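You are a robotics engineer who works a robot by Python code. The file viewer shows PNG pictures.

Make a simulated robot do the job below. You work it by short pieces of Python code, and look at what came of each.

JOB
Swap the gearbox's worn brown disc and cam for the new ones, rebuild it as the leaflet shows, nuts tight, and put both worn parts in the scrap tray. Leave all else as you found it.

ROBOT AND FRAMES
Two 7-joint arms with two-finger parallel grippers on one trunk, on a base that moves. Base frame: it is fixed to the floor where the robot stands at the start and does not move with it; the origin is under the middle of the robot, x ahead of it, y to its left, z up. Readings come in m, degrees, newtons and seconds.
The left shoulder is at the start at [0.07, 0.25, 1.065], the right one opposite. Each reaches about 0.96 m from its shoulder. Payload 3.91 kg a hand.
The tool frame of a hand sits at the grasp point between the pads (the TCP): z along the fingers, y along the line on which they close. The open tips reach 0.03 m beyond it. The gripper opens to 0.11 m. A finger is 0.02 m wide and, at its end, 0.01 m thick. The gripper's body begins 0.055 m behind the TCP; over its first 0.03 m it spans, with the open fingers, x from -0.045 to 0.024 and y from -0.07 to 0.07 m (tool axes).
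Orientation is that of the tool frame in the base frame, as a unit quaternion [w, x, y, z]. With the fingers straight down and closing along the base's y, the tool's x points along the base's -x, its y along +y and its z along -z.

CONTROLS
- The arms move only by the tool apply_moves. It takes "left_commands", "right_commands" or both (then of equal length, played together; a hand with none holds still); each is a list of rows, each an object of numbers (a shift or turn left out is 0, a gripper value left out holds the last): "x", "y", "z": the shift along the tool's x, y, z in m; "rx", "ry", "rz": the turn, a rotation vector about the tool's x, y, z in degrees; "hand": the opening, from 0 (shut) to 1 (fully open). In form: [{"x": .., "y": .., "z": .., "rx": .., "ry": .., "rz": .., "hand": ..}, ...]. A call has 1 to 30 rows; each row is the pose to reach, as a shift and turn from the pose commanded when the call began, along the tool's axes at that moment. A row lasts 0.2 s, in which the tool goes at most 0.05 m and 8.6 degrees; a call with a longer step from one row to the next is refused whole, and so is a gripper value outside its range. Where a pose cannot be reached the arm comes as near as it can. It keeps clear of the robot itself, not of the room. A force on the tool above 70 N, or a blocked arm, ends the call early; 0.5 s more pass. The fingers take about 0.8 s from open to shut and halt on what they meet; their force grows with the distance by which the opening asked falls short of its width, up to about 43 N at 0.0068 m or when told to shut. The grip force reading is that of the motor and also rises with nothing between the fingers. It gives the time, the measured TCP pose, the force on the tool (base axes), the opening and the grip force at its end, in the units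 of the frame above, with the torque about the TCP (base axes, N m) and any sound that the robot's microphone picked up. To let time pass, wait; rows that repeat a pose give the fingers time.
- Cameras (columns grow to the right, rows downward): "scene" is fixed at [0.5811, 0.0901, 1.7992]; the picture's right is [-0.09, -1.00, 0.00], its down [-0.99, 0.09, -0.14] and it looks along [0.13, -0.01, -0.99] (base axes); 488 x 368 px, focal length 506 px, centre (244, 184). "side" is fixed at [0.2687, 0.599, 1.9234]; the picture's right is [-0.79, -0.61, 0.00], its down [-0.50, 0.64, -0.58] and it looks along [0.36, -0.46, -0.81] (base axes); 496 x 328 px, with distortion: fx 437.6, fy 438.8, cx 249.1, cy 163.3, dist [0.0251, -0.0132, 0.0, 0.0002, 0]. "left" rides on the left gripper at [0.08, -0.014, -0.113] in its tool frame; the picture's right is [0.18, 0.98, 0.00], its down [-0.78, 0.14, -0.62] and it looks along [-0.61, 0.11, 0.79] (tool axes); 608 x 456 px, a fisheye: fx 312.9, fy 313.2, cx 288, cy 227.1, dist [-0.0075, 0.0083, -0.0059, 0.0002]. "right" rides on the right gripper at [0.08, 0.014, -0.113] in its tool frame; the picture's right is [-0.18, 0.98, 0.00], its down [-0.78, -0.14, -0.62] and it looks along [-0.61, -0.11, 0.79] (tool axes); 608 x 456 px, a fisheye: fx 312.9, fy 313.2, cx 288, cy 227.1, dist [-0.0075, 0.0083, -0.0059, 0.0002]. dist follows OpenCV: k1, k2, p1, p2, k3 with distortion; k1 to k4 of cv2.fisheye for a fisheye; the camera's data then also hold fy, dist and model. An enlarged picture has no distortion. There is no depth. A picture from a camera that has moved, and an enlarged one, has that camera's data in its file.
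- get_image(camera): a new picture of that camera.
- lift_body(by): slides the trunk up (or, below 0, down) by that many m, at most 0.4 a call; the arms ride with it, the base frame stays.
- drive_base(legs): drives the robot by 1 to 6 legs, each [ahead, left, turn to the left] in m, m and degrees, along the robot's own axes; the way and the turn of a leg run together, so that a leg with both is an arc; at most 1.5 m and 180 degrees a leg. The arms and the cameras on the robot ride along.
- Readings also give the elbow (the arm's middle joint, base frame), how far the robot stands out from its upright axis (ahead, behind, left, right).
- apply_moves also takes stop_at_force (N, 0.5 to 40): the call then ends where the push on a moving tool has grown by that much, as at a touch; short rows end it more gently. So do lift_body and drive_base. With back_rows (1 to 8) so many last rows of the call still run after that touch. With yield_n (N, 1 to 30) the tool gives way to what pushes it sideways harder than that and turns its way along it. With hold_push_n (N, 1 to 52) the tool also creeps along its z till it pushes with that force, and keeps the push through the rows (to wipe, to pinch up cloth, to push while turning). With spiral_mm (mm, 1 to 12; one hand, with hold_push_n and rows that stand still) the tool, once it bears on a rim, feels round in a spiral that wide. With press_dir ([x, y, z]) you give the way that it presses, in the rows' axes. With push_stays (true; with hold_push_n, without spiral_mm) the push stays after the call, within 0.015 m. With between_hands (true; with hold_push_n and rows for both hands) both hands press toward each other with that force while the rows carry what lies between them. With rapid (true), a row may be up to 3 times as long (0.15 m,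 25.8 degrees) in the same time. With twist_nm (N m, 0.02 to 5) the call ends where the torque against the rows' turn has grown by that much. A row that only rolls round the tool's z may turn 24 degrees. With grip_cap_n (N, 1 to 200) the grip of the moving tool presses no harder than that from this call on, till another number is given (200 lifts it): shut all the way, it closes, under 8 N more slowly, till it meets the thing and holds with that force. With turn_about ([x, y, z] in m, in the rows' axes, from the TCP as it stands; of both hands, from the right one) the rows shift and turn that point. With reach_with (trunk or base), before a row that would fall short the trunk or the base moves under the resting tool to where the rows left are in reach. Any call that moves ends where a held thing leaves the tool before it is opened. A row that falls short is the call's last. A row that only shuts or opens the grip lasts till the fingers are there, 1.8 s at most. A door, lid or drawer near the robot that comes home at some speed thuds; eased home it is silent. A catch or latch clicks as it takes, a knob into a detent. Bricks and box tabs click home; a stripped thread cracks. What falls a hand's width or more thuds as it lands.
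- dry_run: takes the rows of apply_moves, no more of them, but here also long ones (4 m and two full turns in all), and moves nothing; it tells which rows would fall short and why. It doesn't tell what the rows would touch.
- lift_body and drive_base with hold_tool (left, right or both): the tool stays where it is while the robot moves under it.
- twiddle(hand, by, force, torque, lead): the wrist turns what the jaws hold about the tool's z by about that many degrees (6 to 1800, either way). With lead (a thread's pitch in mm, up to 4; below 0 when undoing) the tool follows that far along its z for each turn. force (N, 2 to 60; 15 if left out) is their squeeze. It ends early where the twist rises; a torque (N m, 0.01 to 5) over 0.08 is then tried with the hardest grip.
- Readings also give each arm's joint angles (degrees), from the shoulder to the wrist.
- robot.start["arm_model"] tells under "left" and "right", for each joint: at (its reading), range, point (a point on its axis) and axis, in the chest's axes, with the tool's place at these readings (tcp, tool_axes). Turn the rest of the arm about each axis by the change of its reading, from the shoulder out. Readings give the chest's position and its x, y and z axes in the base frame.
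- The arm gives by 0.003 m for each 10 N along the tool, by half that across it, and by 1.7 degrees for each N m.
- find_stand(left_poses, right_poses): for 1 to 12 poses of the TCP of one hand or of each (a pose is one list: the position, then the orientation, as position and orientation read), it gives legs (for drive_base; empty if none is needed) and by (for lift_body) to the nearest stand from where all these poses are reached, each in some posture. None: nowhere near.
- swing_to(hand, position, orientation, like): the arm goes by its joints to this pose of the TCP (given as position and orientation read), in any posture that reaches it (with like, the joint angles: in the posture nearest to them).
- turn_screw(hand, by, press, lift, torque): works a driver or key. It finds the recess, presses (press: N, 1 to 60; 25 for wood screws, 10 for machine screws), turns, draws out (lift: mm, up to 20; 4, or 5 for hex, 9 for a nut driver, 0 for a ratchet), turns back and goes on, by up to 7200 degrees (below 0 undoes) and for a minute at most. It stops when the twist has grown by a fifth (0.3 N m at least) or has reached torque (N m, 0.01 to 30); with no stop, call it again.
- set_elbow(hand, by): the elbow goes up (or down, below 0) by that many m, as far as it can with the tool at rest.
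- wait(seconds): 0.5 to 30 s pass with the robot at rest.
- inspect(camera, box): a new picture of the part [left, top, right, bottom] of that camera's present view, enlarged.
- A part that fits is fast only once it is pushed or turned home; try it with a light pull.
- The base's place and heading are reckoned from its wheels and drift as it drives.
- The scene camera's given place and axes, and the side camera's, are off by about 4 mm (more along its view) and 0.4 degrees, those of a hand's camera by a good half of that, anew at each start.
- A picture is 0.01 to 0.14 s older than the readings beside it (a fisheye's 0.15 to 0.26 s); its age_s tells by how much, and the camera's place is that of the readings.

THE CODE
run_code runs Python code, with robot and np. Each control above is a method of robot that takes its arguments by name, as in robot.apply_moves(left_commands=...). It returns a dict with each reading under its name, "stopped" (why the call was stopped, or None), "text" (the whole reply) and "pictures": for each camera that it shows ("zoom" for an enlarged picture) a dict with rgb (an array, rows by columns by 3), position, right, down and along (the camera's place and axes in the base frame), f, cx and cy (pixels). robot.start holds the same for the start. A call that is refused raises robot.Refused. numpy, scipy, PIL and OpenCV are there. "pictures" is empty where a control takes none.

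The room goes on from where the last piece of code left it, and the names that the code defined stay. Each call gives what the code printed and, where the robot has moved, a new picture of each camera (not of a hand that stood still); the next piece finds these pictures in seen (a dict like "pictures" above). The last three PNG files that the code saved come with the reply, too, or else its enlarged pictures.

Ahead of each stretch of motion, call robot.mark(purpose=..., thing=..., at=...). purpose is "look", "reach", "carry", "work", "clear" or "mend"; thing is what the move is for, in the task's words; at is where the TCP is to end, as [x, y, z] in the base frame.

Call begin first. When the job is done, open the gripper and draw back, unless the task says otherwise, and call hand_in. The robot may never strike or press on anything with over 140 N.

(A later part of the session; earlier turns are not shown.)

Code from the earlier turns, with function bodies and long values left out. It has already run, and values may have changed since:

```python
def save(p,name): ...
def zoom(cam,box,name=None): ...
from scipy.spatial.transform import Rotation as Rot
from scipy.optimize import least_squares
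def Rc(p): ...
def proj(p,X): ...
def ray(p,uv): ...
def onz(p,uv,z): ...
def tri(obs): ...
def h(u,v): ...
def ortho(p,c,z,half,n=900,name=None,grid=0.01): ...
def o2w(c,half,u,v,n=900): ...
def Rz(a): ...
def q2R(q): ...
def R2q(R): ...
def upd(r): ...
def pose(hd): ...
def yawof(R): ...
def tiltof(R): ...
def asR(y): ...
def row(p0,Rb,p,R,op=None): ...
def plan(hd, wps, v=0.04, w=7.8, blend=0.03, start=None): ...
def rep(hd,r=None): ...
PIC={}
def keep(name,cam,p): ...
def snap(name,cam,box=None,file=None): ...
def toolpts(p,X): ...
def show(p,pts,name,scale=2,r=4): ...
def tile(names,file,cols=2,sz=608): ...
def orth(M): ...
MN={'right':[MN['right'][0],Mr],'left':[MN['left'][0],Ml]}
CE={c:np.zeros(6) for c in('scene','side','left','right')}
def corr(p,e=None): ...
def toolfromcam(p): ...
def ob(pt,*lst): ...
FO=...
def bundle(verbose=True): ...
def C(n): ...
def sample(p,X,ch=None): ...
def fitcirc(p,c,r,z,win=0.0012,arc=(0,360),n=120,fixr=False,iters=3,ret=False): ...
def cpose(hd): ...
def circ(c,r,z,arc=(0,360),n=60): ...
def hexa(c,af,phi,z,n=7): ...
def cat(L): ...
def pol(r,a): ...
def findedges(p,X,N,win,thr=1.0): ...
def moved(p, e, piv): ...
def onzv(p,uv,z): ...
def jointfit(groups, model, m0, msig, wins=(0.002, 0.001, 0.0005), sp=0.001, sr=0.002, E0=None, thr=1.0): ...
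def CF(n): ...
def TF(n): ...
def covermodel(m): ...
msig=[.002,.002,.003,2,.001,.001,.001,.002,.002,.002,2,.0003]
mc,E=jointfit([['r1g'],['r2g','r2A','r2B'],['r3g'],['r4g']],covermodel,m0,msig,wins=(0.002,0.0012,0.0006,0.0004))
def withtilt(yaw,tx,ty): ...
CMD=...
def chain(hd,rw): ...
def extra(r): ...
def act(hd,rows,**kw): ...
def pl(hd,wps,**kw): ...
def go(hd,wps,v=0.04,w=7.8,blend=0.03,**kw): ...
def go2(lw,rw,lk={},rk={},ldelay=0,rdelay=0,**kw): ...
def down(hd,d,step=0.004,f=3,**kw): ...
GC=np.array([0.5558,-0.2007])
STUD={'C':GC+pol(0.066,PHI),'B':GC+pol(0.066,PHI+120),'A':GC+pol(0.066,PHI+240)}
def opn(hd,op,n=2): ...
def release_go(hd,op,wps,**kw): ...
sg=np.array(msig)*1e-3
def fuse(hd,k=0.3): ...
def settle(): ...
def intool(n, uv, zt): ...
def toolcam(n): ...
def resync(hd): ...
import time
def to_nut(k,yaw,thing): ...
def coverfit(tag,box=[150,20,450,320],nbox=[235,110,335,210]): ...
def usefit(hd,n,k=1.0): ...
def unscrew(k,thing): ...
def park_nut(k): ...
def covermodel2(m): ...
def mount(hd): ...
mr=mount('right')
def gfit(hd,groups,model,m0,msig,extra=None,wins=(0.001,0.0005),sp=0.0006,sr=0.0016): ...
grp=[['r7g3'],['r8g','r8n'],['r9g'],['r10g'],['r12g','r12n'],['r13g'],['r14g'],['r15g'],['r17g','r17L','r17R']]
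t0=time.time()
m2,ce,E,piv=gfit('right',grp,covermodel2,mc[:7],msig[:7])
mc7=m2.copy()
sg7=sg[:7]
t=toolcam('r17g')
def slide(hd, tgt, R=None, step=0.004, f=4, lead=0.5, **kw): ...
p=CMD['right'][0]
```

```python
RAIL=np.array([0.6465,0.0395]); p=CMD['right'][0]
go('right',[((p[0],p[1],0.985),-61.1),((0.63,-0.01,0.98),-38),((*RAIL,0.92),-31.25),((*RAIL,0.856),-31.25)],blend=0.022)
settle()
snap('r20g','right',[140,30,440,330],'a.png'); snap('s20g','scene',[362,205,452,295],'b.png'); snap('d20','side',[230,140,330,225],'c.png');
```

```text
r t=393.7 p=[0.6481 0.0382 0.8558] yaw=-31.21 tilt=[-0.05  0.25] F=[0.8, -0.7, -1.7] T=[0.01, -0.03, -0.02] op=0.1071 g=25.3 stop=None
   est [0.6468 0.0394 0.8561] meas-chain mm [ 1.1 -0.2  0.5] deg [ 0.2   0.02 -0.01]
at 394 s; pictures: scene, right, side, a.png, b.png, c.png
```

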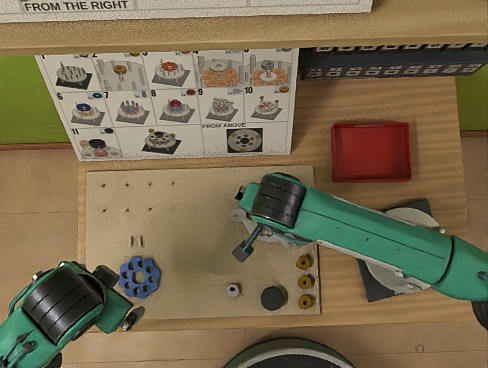

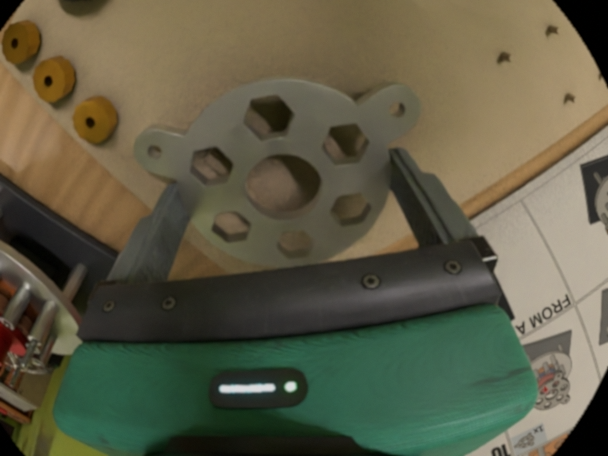

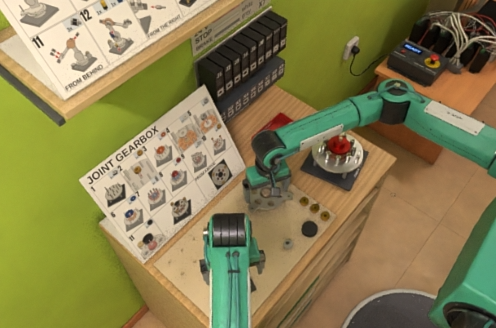

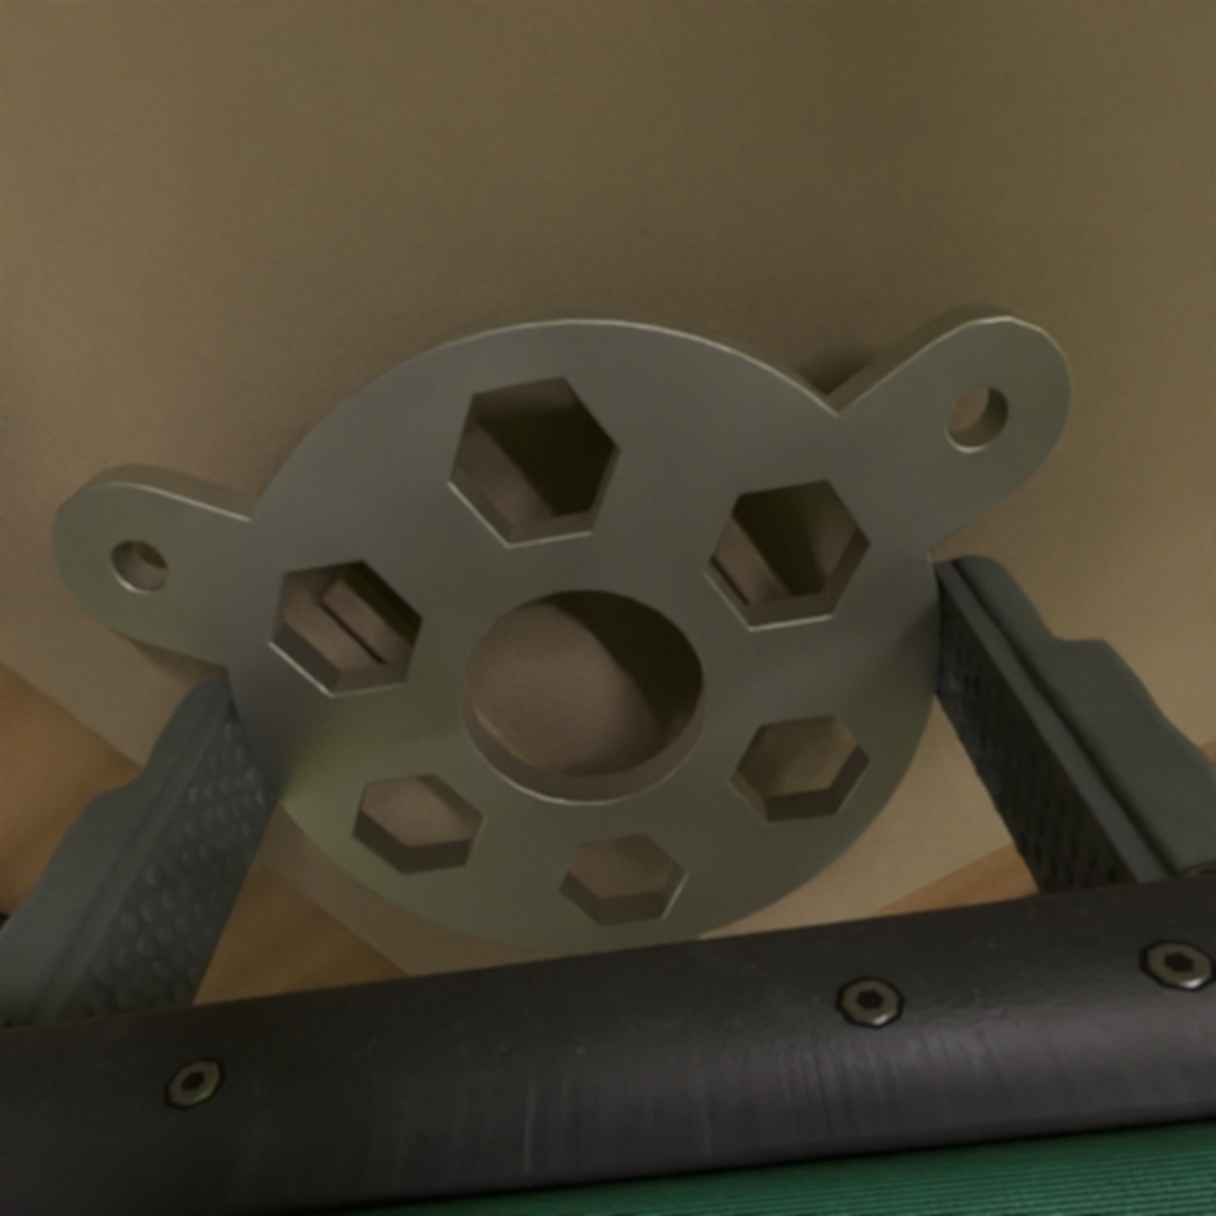

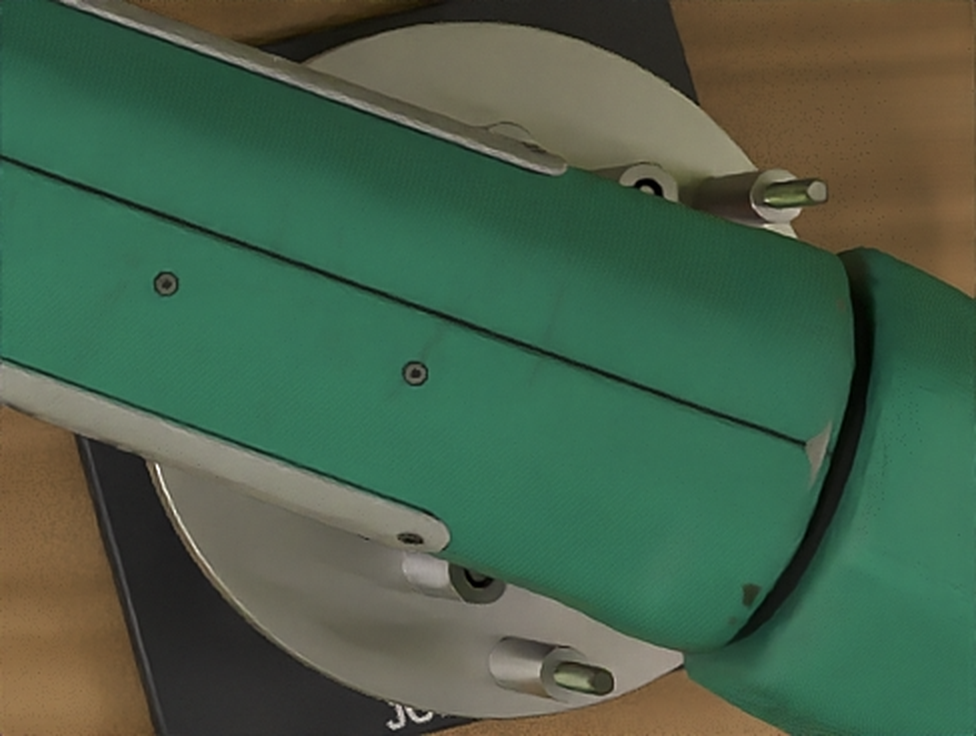

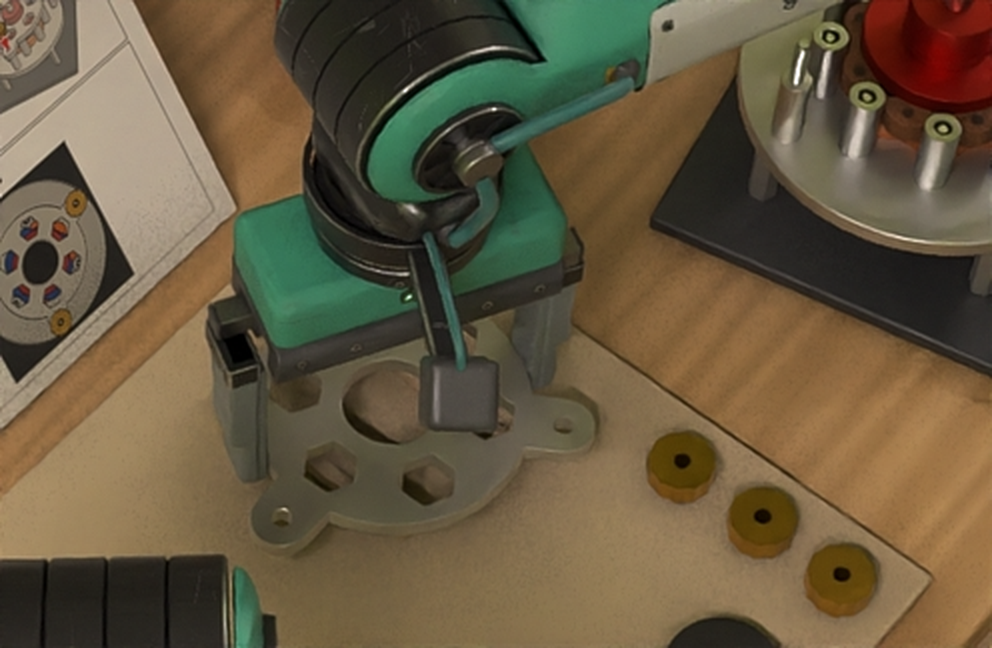

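```python
r=down('right',0.02,step=0.003,f=3); assert r['stopped']
COV_AT=[CMD['right'][0].copy(),CMD['right'][1].copy()]
robot.mark(purpose='clear',thing='gearbox cover',at=[*RAIL,0.88])
act('right',[dict(hand=1.0)])
snap('r21g','right',[140,30,440,330])
robot.mark(purpose='reach',thing='red output hub',at=[*GC,0.926])
p=CMD['right'][0]
go('right',[((p[0],p[1],0.865),-31.25,0.11),((p[0],p[1],0.91),-31.25,0.11),((0.615,-0.06,0.985),-45,0.08),((*GC,0.985),-61.25,0.052),((*GC,0.962),-61.25,0.052)],blend=0.022)
settle()
snap('r22g','right',[150,20,430,300],'a.png'); snap('r22n','right',[205,70,375,240],'b.png'); snap('d22','side',[235,150,330,230],'c.png');
```

```text
r t=396.1 p=[0.6476 0.0387 0.8421] yaw=-31.21 tilt=[-0.05  0.25] F=[0.0, -0.2, 0.6] T=[0.03, 0.03, 0.0] op=0.1071 g=25.1 stop=stopped in row 7 (right hand): the force on the tool changed by as much as was asked; the commanded pose now lies on the row's line, as far along as the tool got
  > stopped in row 7 (right hand): the force on the tool changed by as much as was asked; the commanded pose now lies on the row's line, as far along as the tool got
   est [0.647  0.0398 0.8428] meas-chain mm [0.1 0.3 6.6] deg [ 0.15  0.07 -0.01]
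r t=396.7 p=[0.6475 0.0386 0.842 ] yaw=-31.21 tilt=[-0.08  0.14] F=[-0.5, -0.2, 1.3] T=[-0.02, 0.02, -0.02] op=0.11 g=0.1 stop=None
   est [0.6469 0.0397 0.8427] meas-chain mm [-0.1 -0.1 -0.1] deg [ 0.01  0.09 -0.01]
r t=400.1 p=[ 0.5552 -0.2017  0.9616] yaw=-61.44 tilt=[-0.1   0.06] F=[-0.9, -0.7, 0.0] T=[0.03, 0.0, 0.02] op=0.0519 g=0.1 stop=None
   est [ 0.5557 -0.2007  0.9619] meas-chain mm [-0.3  0.1 -0.5] deg [ 0.18  0.17 -0.19]
at 401 s; pictures: scene, right, side, a.png, b.png, c.png
```

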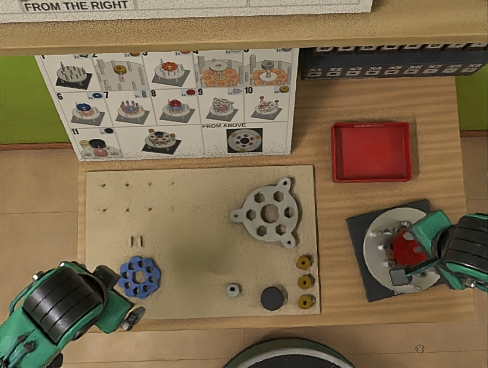

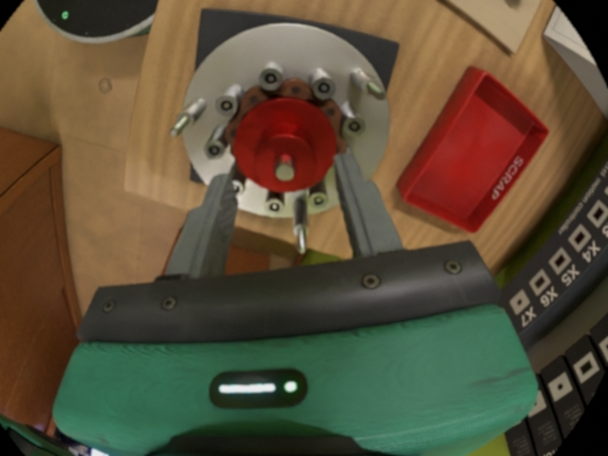

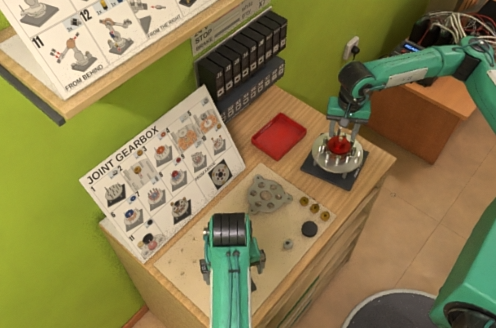

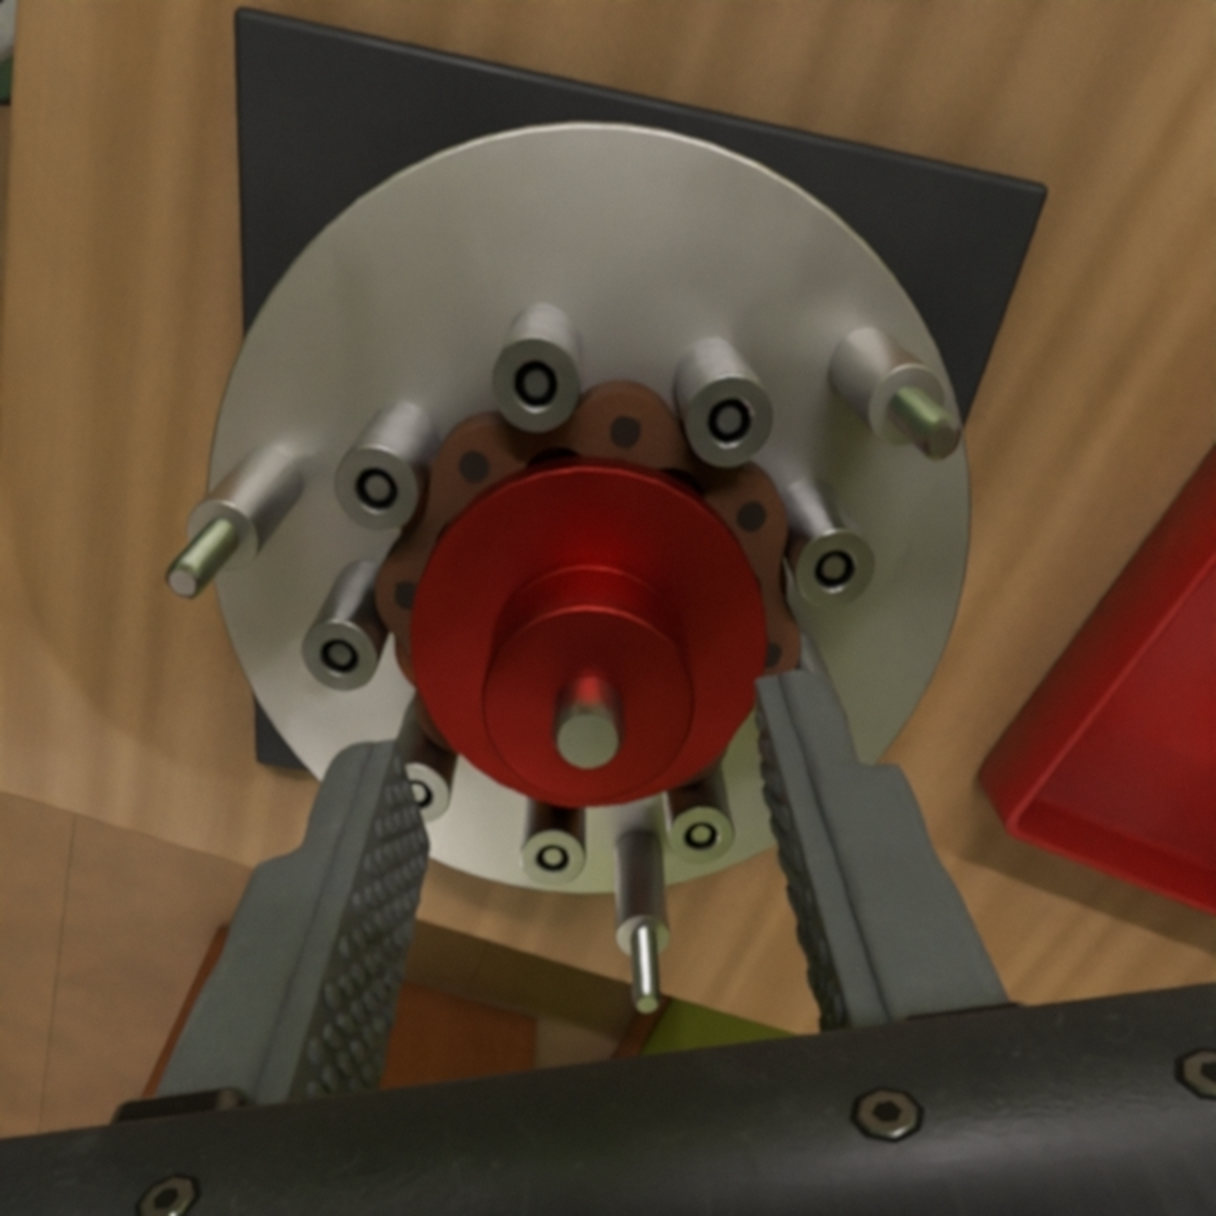

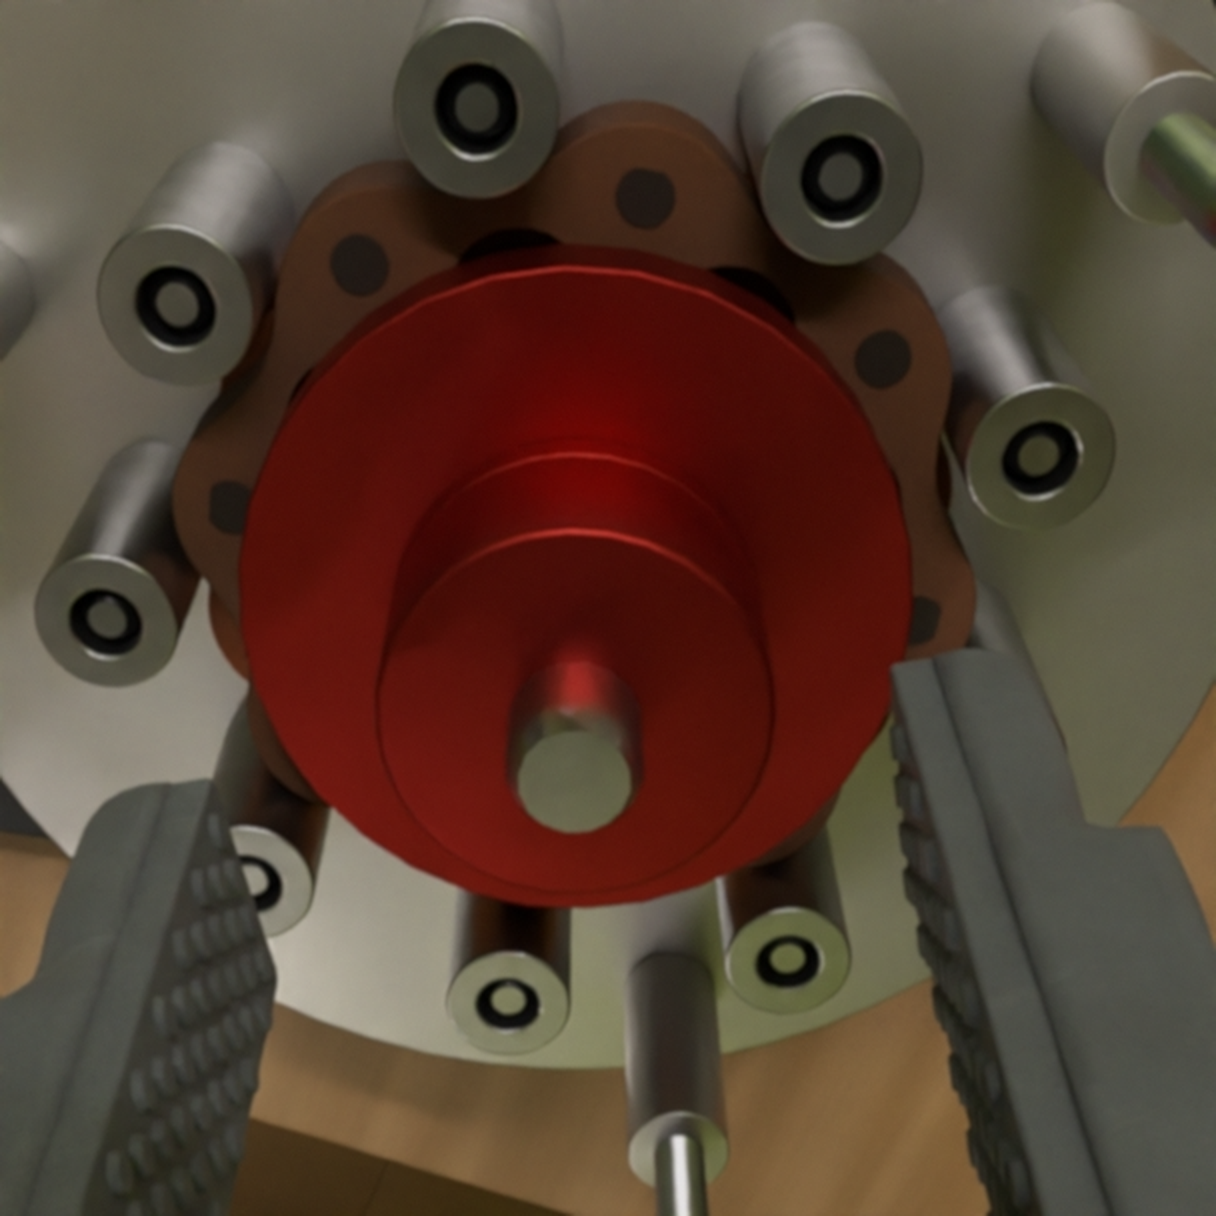

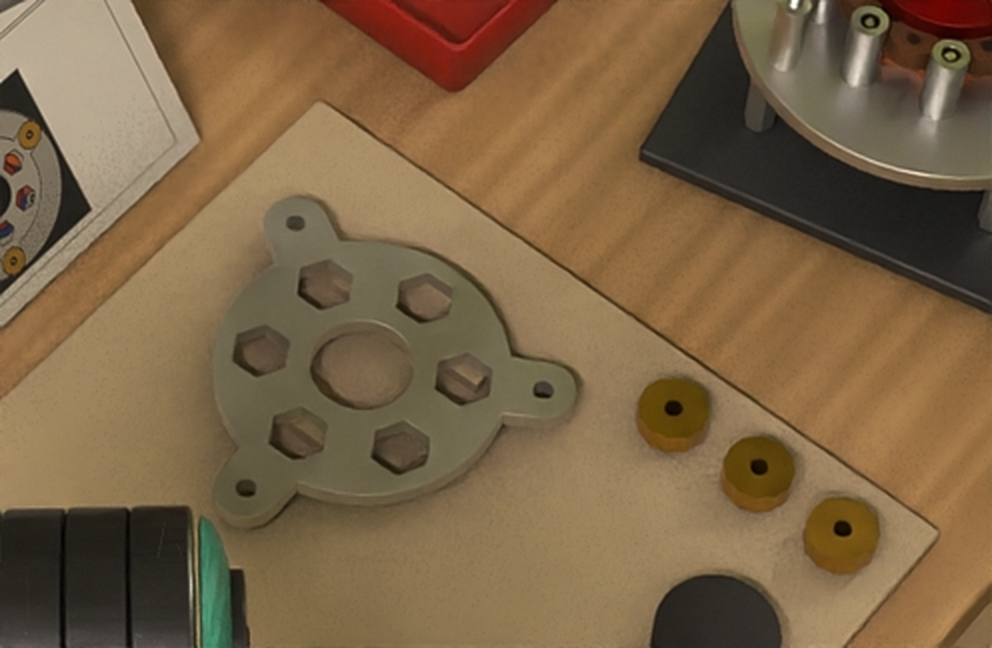

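```python
g=C('r22g'); print(toolfromcam(PIC['r22g'])[0])
pins_uv=[(536,384),(728,418),(833,567),(701,834),(553,857),(339,655),(377,487)]
for z in (0.885,0.89,0.893):
    P=onz(g,[h(*u) for u in pins_uv],z)[:,:2]
    s=least_squares(lambda x:np.linalg.norm(P-x[:2],axis=1)-x[2],[*GC,0.045]); d=P-s.x[:2]
    print(z,s.x,np.round(np.degrees(np.arctan2(d[:,1],d[:,0])),1),np.round(s.fun*1000,2))
print('studs',onz(g,[h(182,581),h(939,438),h(646,1003)],0.913), STUD)
for z in (0.86,0.865,0.87): print('base',z,fitcirc(g,onz(g,h(590,122),z)[:2]-pol(0.078,119),0.078,z,win=0.003,arc=[(65,175),(185,220),(0,50)]))
n=C('r22n')
for z in (0.888,0.891,0.894): print('flange',z,fitcirc(n,onz(n,h(577,267),z)[:2]-pol(0.033,119),0.033,z,win=0.0012))
for z in (0.907,0.91,0.913): print('boss',z,fitcirc(n,onz(n,h(577,531),z)[:2]-pol(0.018,119),0.018,z,win=0.001))
for z in (0.92,0.923): print('stub',z,fitcirc(n,onz(n,h(574,781),z),0.005,z,win=0.0006))
ortho(n,GC,0.89,0.06,name='a.png');
```

```text
[ 0.5559 -0.1993  0.9615]
0.885 [ 0.5568 -0.2011  0.0466] [ 118.5   78.8   38.8  -41.2  -81.2 -161.3  158.5] [-0.17  0.17 -0.02 -0.04 -0.    0.09 -0.03]
0.89 [ 0.5562 -0.199   0.0453] [ 118.5   78.8   38.8  -41.2  -81.2 -161.3  158.5] [-0.16  0.17 -0.02 -0.04 -0.    0.09 -0.03]
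0.893 [ 0.5558 -0.1978  0.0446] [ 118.5   78.8   38.8  -41.2  -81.2 -161.3  158.5] [-0.16  0.16 -0.02 -0.04 -0.    0.09 -0.03]
studs [[ 0.4908 -0.1979  0.913 ]
 [ 0.5901 -0.1435  0.913 ]
 [ 0.5875 -0.2569  0.913 ]] {'C': array([ 0.5875, -0.2586]), 'B': array([ 0.59  , -0.1443]), 'A': array([ 0.4898, -0.1993])}
base 0.86 (array([ 0.57  , -0.1929]), 0.0770132859954545, 0.4698865738200775)
base 0.865 (array([ 0.5682, -0.1949]), 0.07877557255865042, 0.3793847195595057)
base 0.87 (array([ 0.57  , -0.1941]), 0.07853754184911743, 0.3716076410696517)
flange 0.888 (array([ 0.5629, -0.1976]), 0.03265526992566622, 0.139720191637039)
flange 0.891 (array([ 0.562 , -0.1968]), 0.03270748958717329, 0.15710216165253782)
flange 0.894 (array([ 0.5619, -0.1966]), 0.03252468382087409, 0.18246484593446854)
boss 0.907 (array([ 0.5603, -0.2011]), 0.018601095476262892, 0.12245335944689219)
boss 0.91 (array([ 0.5601, -0.1996]), 0.018090130298712773, 0.15778377739551763)
boss 0.913 (array([ 0.559 , -0.1985]), 0.01805184132800394, 0.11901687847902173)
stub 0.92 (array([ 0.5568, -0.2008]), 0.0048296934629801155, 0.014461506800473017)
stub 0.923 (array([ 0.5563, -0.1993]), 0.0047341557852190715, 0.013859150184446223)
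at 401 s; pictures: a.png
```

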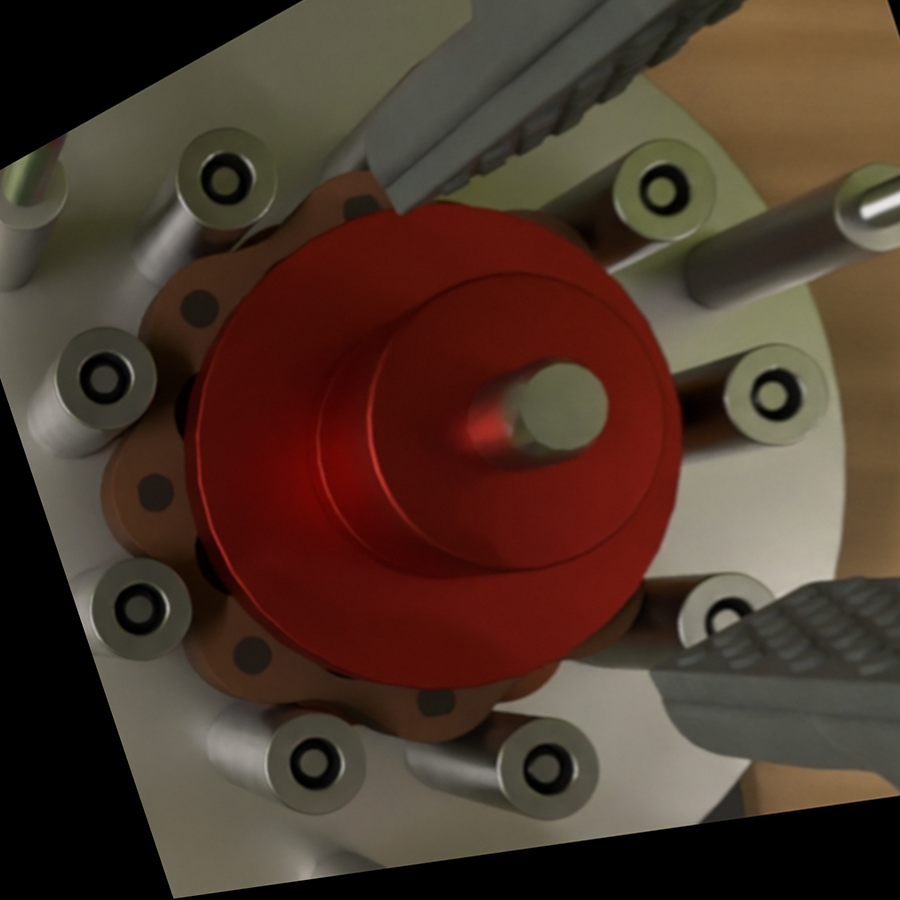

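```python
def modelfit(names,model,m0,msig,wins=(0.002,0.001,0.0005),cams=None,thr=1.0,q=False):
    cs=cams if cams is not None else [CF(n) for n in names]; m=np.array(m0,float); m0=m.copy()
    for win in wins:
        X,N=model(m); ed=[findedges(c,X,N,win,thr) for c in cs]
        def res(m,raw=False):
            X,N=model(m); v=np.concatenate([((onzv(c,uv[ok],X[ok,2])-X[ok])*N[ok]).sum(1) for c,(uv,ok) in zip(cs,ed)])
            if raw: return v
            v=v/(win/6); return np.r_[np.sign(v)*np.sqrt(np.log1p(v*v))*0.7,(m-m0)/np.array(msig)]
        m=least_squares(res,m,x_scale=msig,max_nfev=30).x
    v=res(m,True)
    if not q: print('  fit',m,'n',len(v),'inl',int((abs(v)<1.5e-4).sum()))
    return m
g=CF('r17g'); P=[]
for z in (0.86,0.863,0.866,0.869):
    a=onz(CF('r17g'),h(590,64),z); b=onz(CF('r7g3'),h(420,290),z); print(z,np.linalg.norm(a[:2]-GC),np.linalg.norm(onz(CF('r12g'),h(618,470),z)[:2]-GC),np.linalg.norm(onz(CF('r14g'),h(400,330),z)[:2]-GC),np.linalg.norm(onz(CF('r17g'),h(197,400),z)[:2]-GC),np.linalg.norm(onz(CF('r17g'),h(970,480),z)[:2]-GC))
for nm,o in dict(A=[('r17L',(519,569)),('r18L',(407,708))],B=[('r17R',(427,368)),('r18R',(556,471))]).items():
    print(nm,[onz(CF(n),h(*u),0.913) for n,u in o],[onz(CF(n),h(*u),0.9135) for n,u in o])
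```

```text
0.86 0.0768737341431642 0.0775486112060897 0.0761853402817141 0.07583713455070996 0.07651336764110017
0.863 0.07690425285892404 0.07731329091221043 0.07583058163805677 0.07508998456517932 0.07555483778251965
0.866 0.07693477225563657 0.0770871702242849 0.07547913284969979 0.07436101654782729 0.074616290783697
0.869 0.07696529233249172 0.07687033032665253 0.07513104036528756 0.07365077037577139 0.07369849009108166
A [array([ 0.4902, -0.2001,  0.913 ]), array([ 0.4905, -0.1999,  0.913 ])] [array([ 0.4903, -0.1998,  0.9135]), array([ 0.4907, -0.1996,  0.9135])]
B [array([ 0.5905, -0.1454,  0.913 ]), array([ 0.5909, -0.1452,  0.913 ])] [array([ 0.5903, -0.1453,  0.9135]), array([ 0.5906, -0.1451,  0.9135])]
at 401 s; pictures: none, as the robot has not moved
```

```python
mb=modelfit(['r7g3','r8g','r12g','r13g','r14g','r17g','r18g','r15g','r9g'],lambda m:circ(m[:2],m[2],m[3],n=180),[*GC,0.077,0.859],[.001,.001,.001,.002],wins=(0.001,0.0006,0.0004))
def house(m,parts='bsp'):
    cx,cy,phi,Rb,zb,Rs,zs_,rs,Rp,zp,rp,zsh,rsh=m; c=np.array([cx,cy]); L=[]
    if 'b' in parts: L.append(circ(c,Rb,zb,n=120))
    if 's' in parts:
        L+=[circ(c+pol(Rs,phi+120*k),rs,zs_,n=16) for k in range(3)]+[circ(c+pol(Rs,phi+120*k),rsh,zsh,n=24) for k in range(3)]
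    if 'p' in parts: L+=[circ(c+pol(Rp,phi+20+40*k),rp,zp,n=16) for k in range(9)]
    return cat(L)
mh0=[0.5560,-0.2009,-61.3,mb[2],mb[3],0.0657,0.9132,0.002,0.0453,0.890,0.0019,0.894,0.006]
hs=np.array([1e-4,1e-4,.1,1e-4,1e-4,2e-4,3e-4,2e-4,5e-4,2e-3,2e-4,1e-3,3e-4])
snap('r22L','right',[160,70,260,170]); snap('r22R','right',[300,50,400,150]); snap('r22D','right',[240,165,340,265])
for n in('r22g','r22n','r22L','r22R','r22D'): PIC[n].pop('E',None)
E0=[[-0.0001,-0.0013,0,0,0,0]]
mh,E=jointfit([['r22g','r22n','r22L','r22R','r22D']],house,mh0,hs,wins=(0.0009,0.0006,0.0004),E0=E0); print(mh)
show(CF('r22g'),house(mh)[0],'a.png',r=1); show(CF('r22R'),house(mh)[0],'b.png',r=2)
n=CF('r22n')
for nm,r_,z in[('flange',0.0325,0.892),('boss',0.018,0.910),('stub',0.0048,0.922)]:
    print(nm); modelfit(['r22n'],lambda m:circ(m[:2],m[2],m[3],n=120),[0.556,-0.2009,r_,z],[2e-4,2e-4,1e-3,4e-3],wins=(0.0015,0.0008,0.0004))
```

```text
fit [ 0.556  -0.201   0.0772  0.8583] n 874 inl 464
r22g fit [ 0.5556 -0.2007  0.9619] -61.39 [-0.25  0.18] | cam-fit [ 0.35  1.34 -0.44] [ 0.13 -0.01 -0.04] | read-fit [-0.37 -0.94 -0.32] n [351, 202, 92, 94, 90]
[  0.556   -0.2009 -61.3314   0.0771   0.8582   0.0653   0.9143   0.002    0.0455   0.8895   0.0019   0.8928   0.0058]
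flange
  fit [ 0.5559 -0.2009  0.0325  0.8901] n 119 inl 104
boss
  fit [ 0.5562 -0.2008  0.0175  0.9118] n 120 inl 99
stub
  fit [ 0.556  -0.2009  0.0047  0.9231] n 120 inl 118
at 401 s; pictures: a.png, b.png
```

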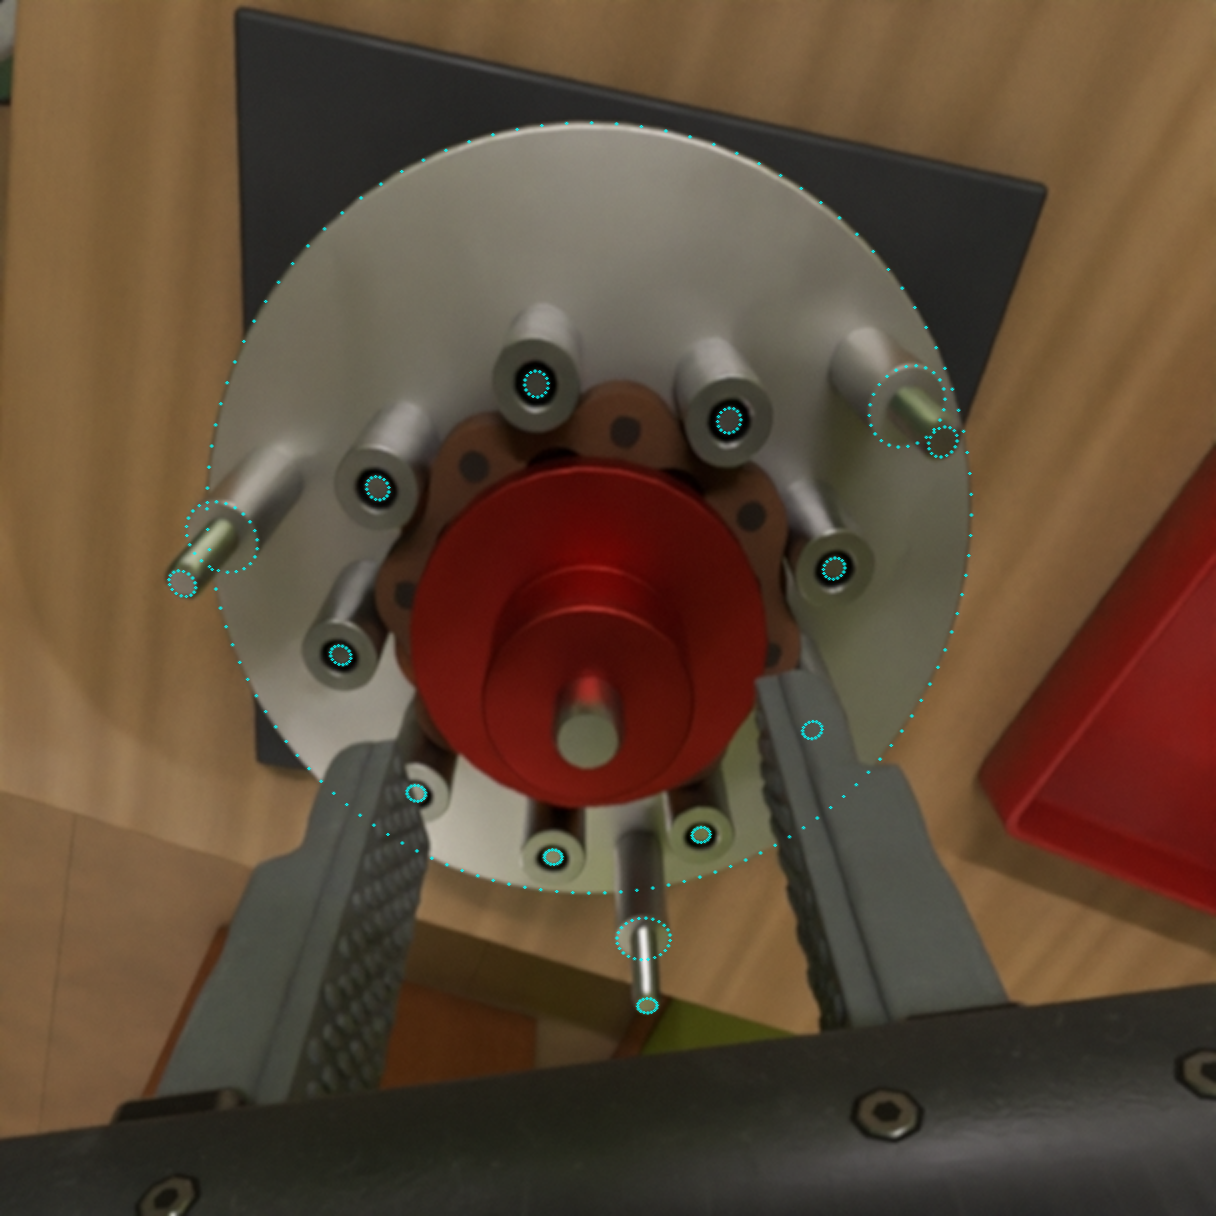

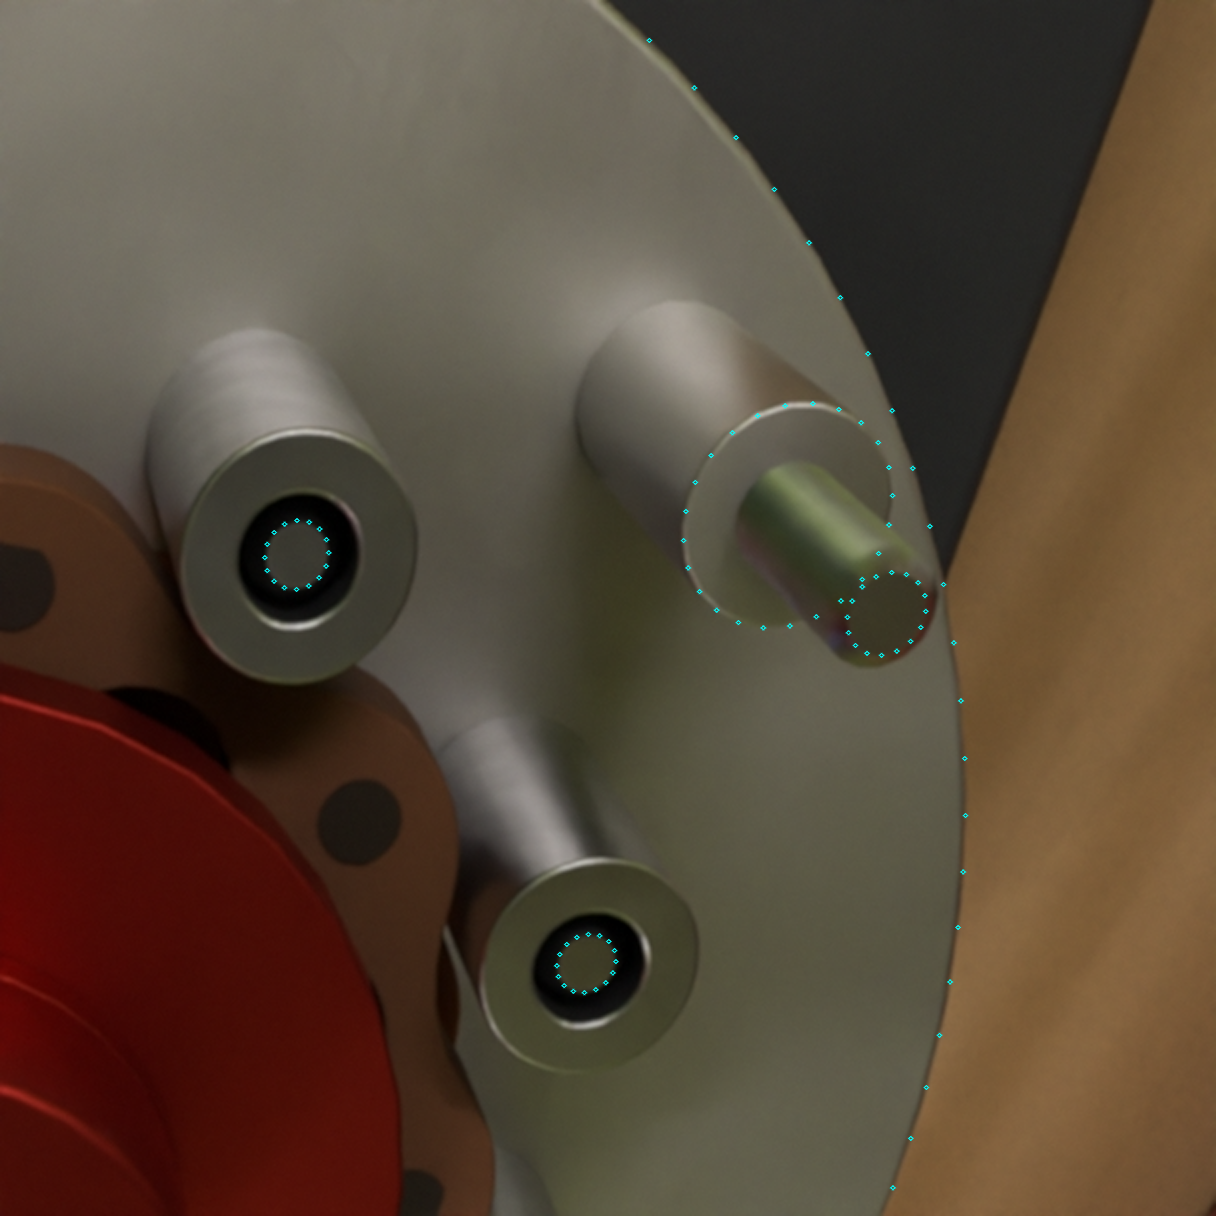

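```python
GC=np.array([0.5560,-0.2009]); PHI=-61.33; hsg=hs*1e-3
STUD={'C':GC+pol(0.0655,PHI),'B':GC+pol(0.0655,PHI+120),'A':GC+pol(0.0655,PHI+240)}
def housefit(names,parts='bsp',wins=(0.0015,0.0009,0.0005,0.0004),chain=True):
    hd=PIC[names[0]]['cam']; tp,tR=toolfromcam(PIC[names[0]])
    E0=[np.r_[(CMD[hd][0]-tp)*0.7,0,0,0]] if chain else None
    jointfit([names],lambda m:house(mh,parts),[0.],[1e-6],wins=wins,E0=E0)
usefit('right','r22g')
go('right',[((*GC,0.945),-61.33,0.047),((*GC,0.925),-61.33,0.045)],v=0.016,blend=0.008)
act('right',[dict(hand=0.0)],grip_cap_n=25)
settle()
snap('r23g','right',[150,20,430,300]); snap('r23n','right',[205,90,375,260],'a.png'); housefit(['r23g','r23n'])
HUB_GRIP=TF('r23g'); usefit('right','r23g')
robot.mark(purpose='carry',thing='red output hub to the mat',at=[0.552,0.07,0.87])
slide('right',CMD['right'][0]+[0,0,0.036],f=8,step=0.005)
settle()
snap('r24g','right',[150,20,430,300],'b.png'); snap('r24n','right',[205,70,375,240]); snap('d24','side',[305,110,375,180],'c.png'); housefit(['r24g','r24n'])
```

```text
r t=401.7 p=[ 0.5568 -0.2017  0.9245] yaw=-61.44 tilt=[ 0.26 -0.02] F=[-0.9, 0.0, 0.1] T=[0.01, -0.03, -0.03] op=0.0455 g=0.0 stop=None
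   est [ 0.5562 -0.201   0.925 ] meas-chain mm [ 0.5 -0.5 -0. ] deg [ 0.01 -0.19 -0.09]
r t=402.7 p=[ 0.5568 -0.2012  0.9249] yaw=-61.44 tilt=[0.06 0.1 ] F=[0.0, -0.7, -0.1] T=[0.03, 0.0, 0.0] op=0.035 g=23.6 stop=None
   est [ 0.5563 -0.2009  0.9251] meas-chain mm [0.5 0.4 0.4] deg [ 0.02  0.04 -0.05]
r23g fit [ 0.5562 -0.2003  0.9256] -61.39 [-0.05  0.02] | cam-fit [0.26 0.13 0.26] [-0.09 -0.06  0.01] | read-fit [-0.51  0.16 -0.53] n [302, 139]
r t=405.2 p=[ 0.5557 -0.2009  0.9607] yaw=-61.44 tilt=[0.12 0.2 ] F=[0.0, -0.2, -1.1] T=[-0.02, -0.02, 0.02] op=0.0355 g=24.1 stop=None
   est [ 0.5561 -0.2004  0.9615] meas-chain mm [-0.4 -0.5 -0.5] deg [ 0.09 -0.05 -0.  ]
r24g fit [ 0.556  -0.2004  0.9612] -61.37 [-0.03 -0.03] | cam-fit [-0.01 -0.25  0.14] [ 0.   -0.1   0.04] | read-fit [-0.27 -0.53 -0.73] n [328, 188]
at 406 s; pictures: scene, right, side, a.png, b.png, c.png
```

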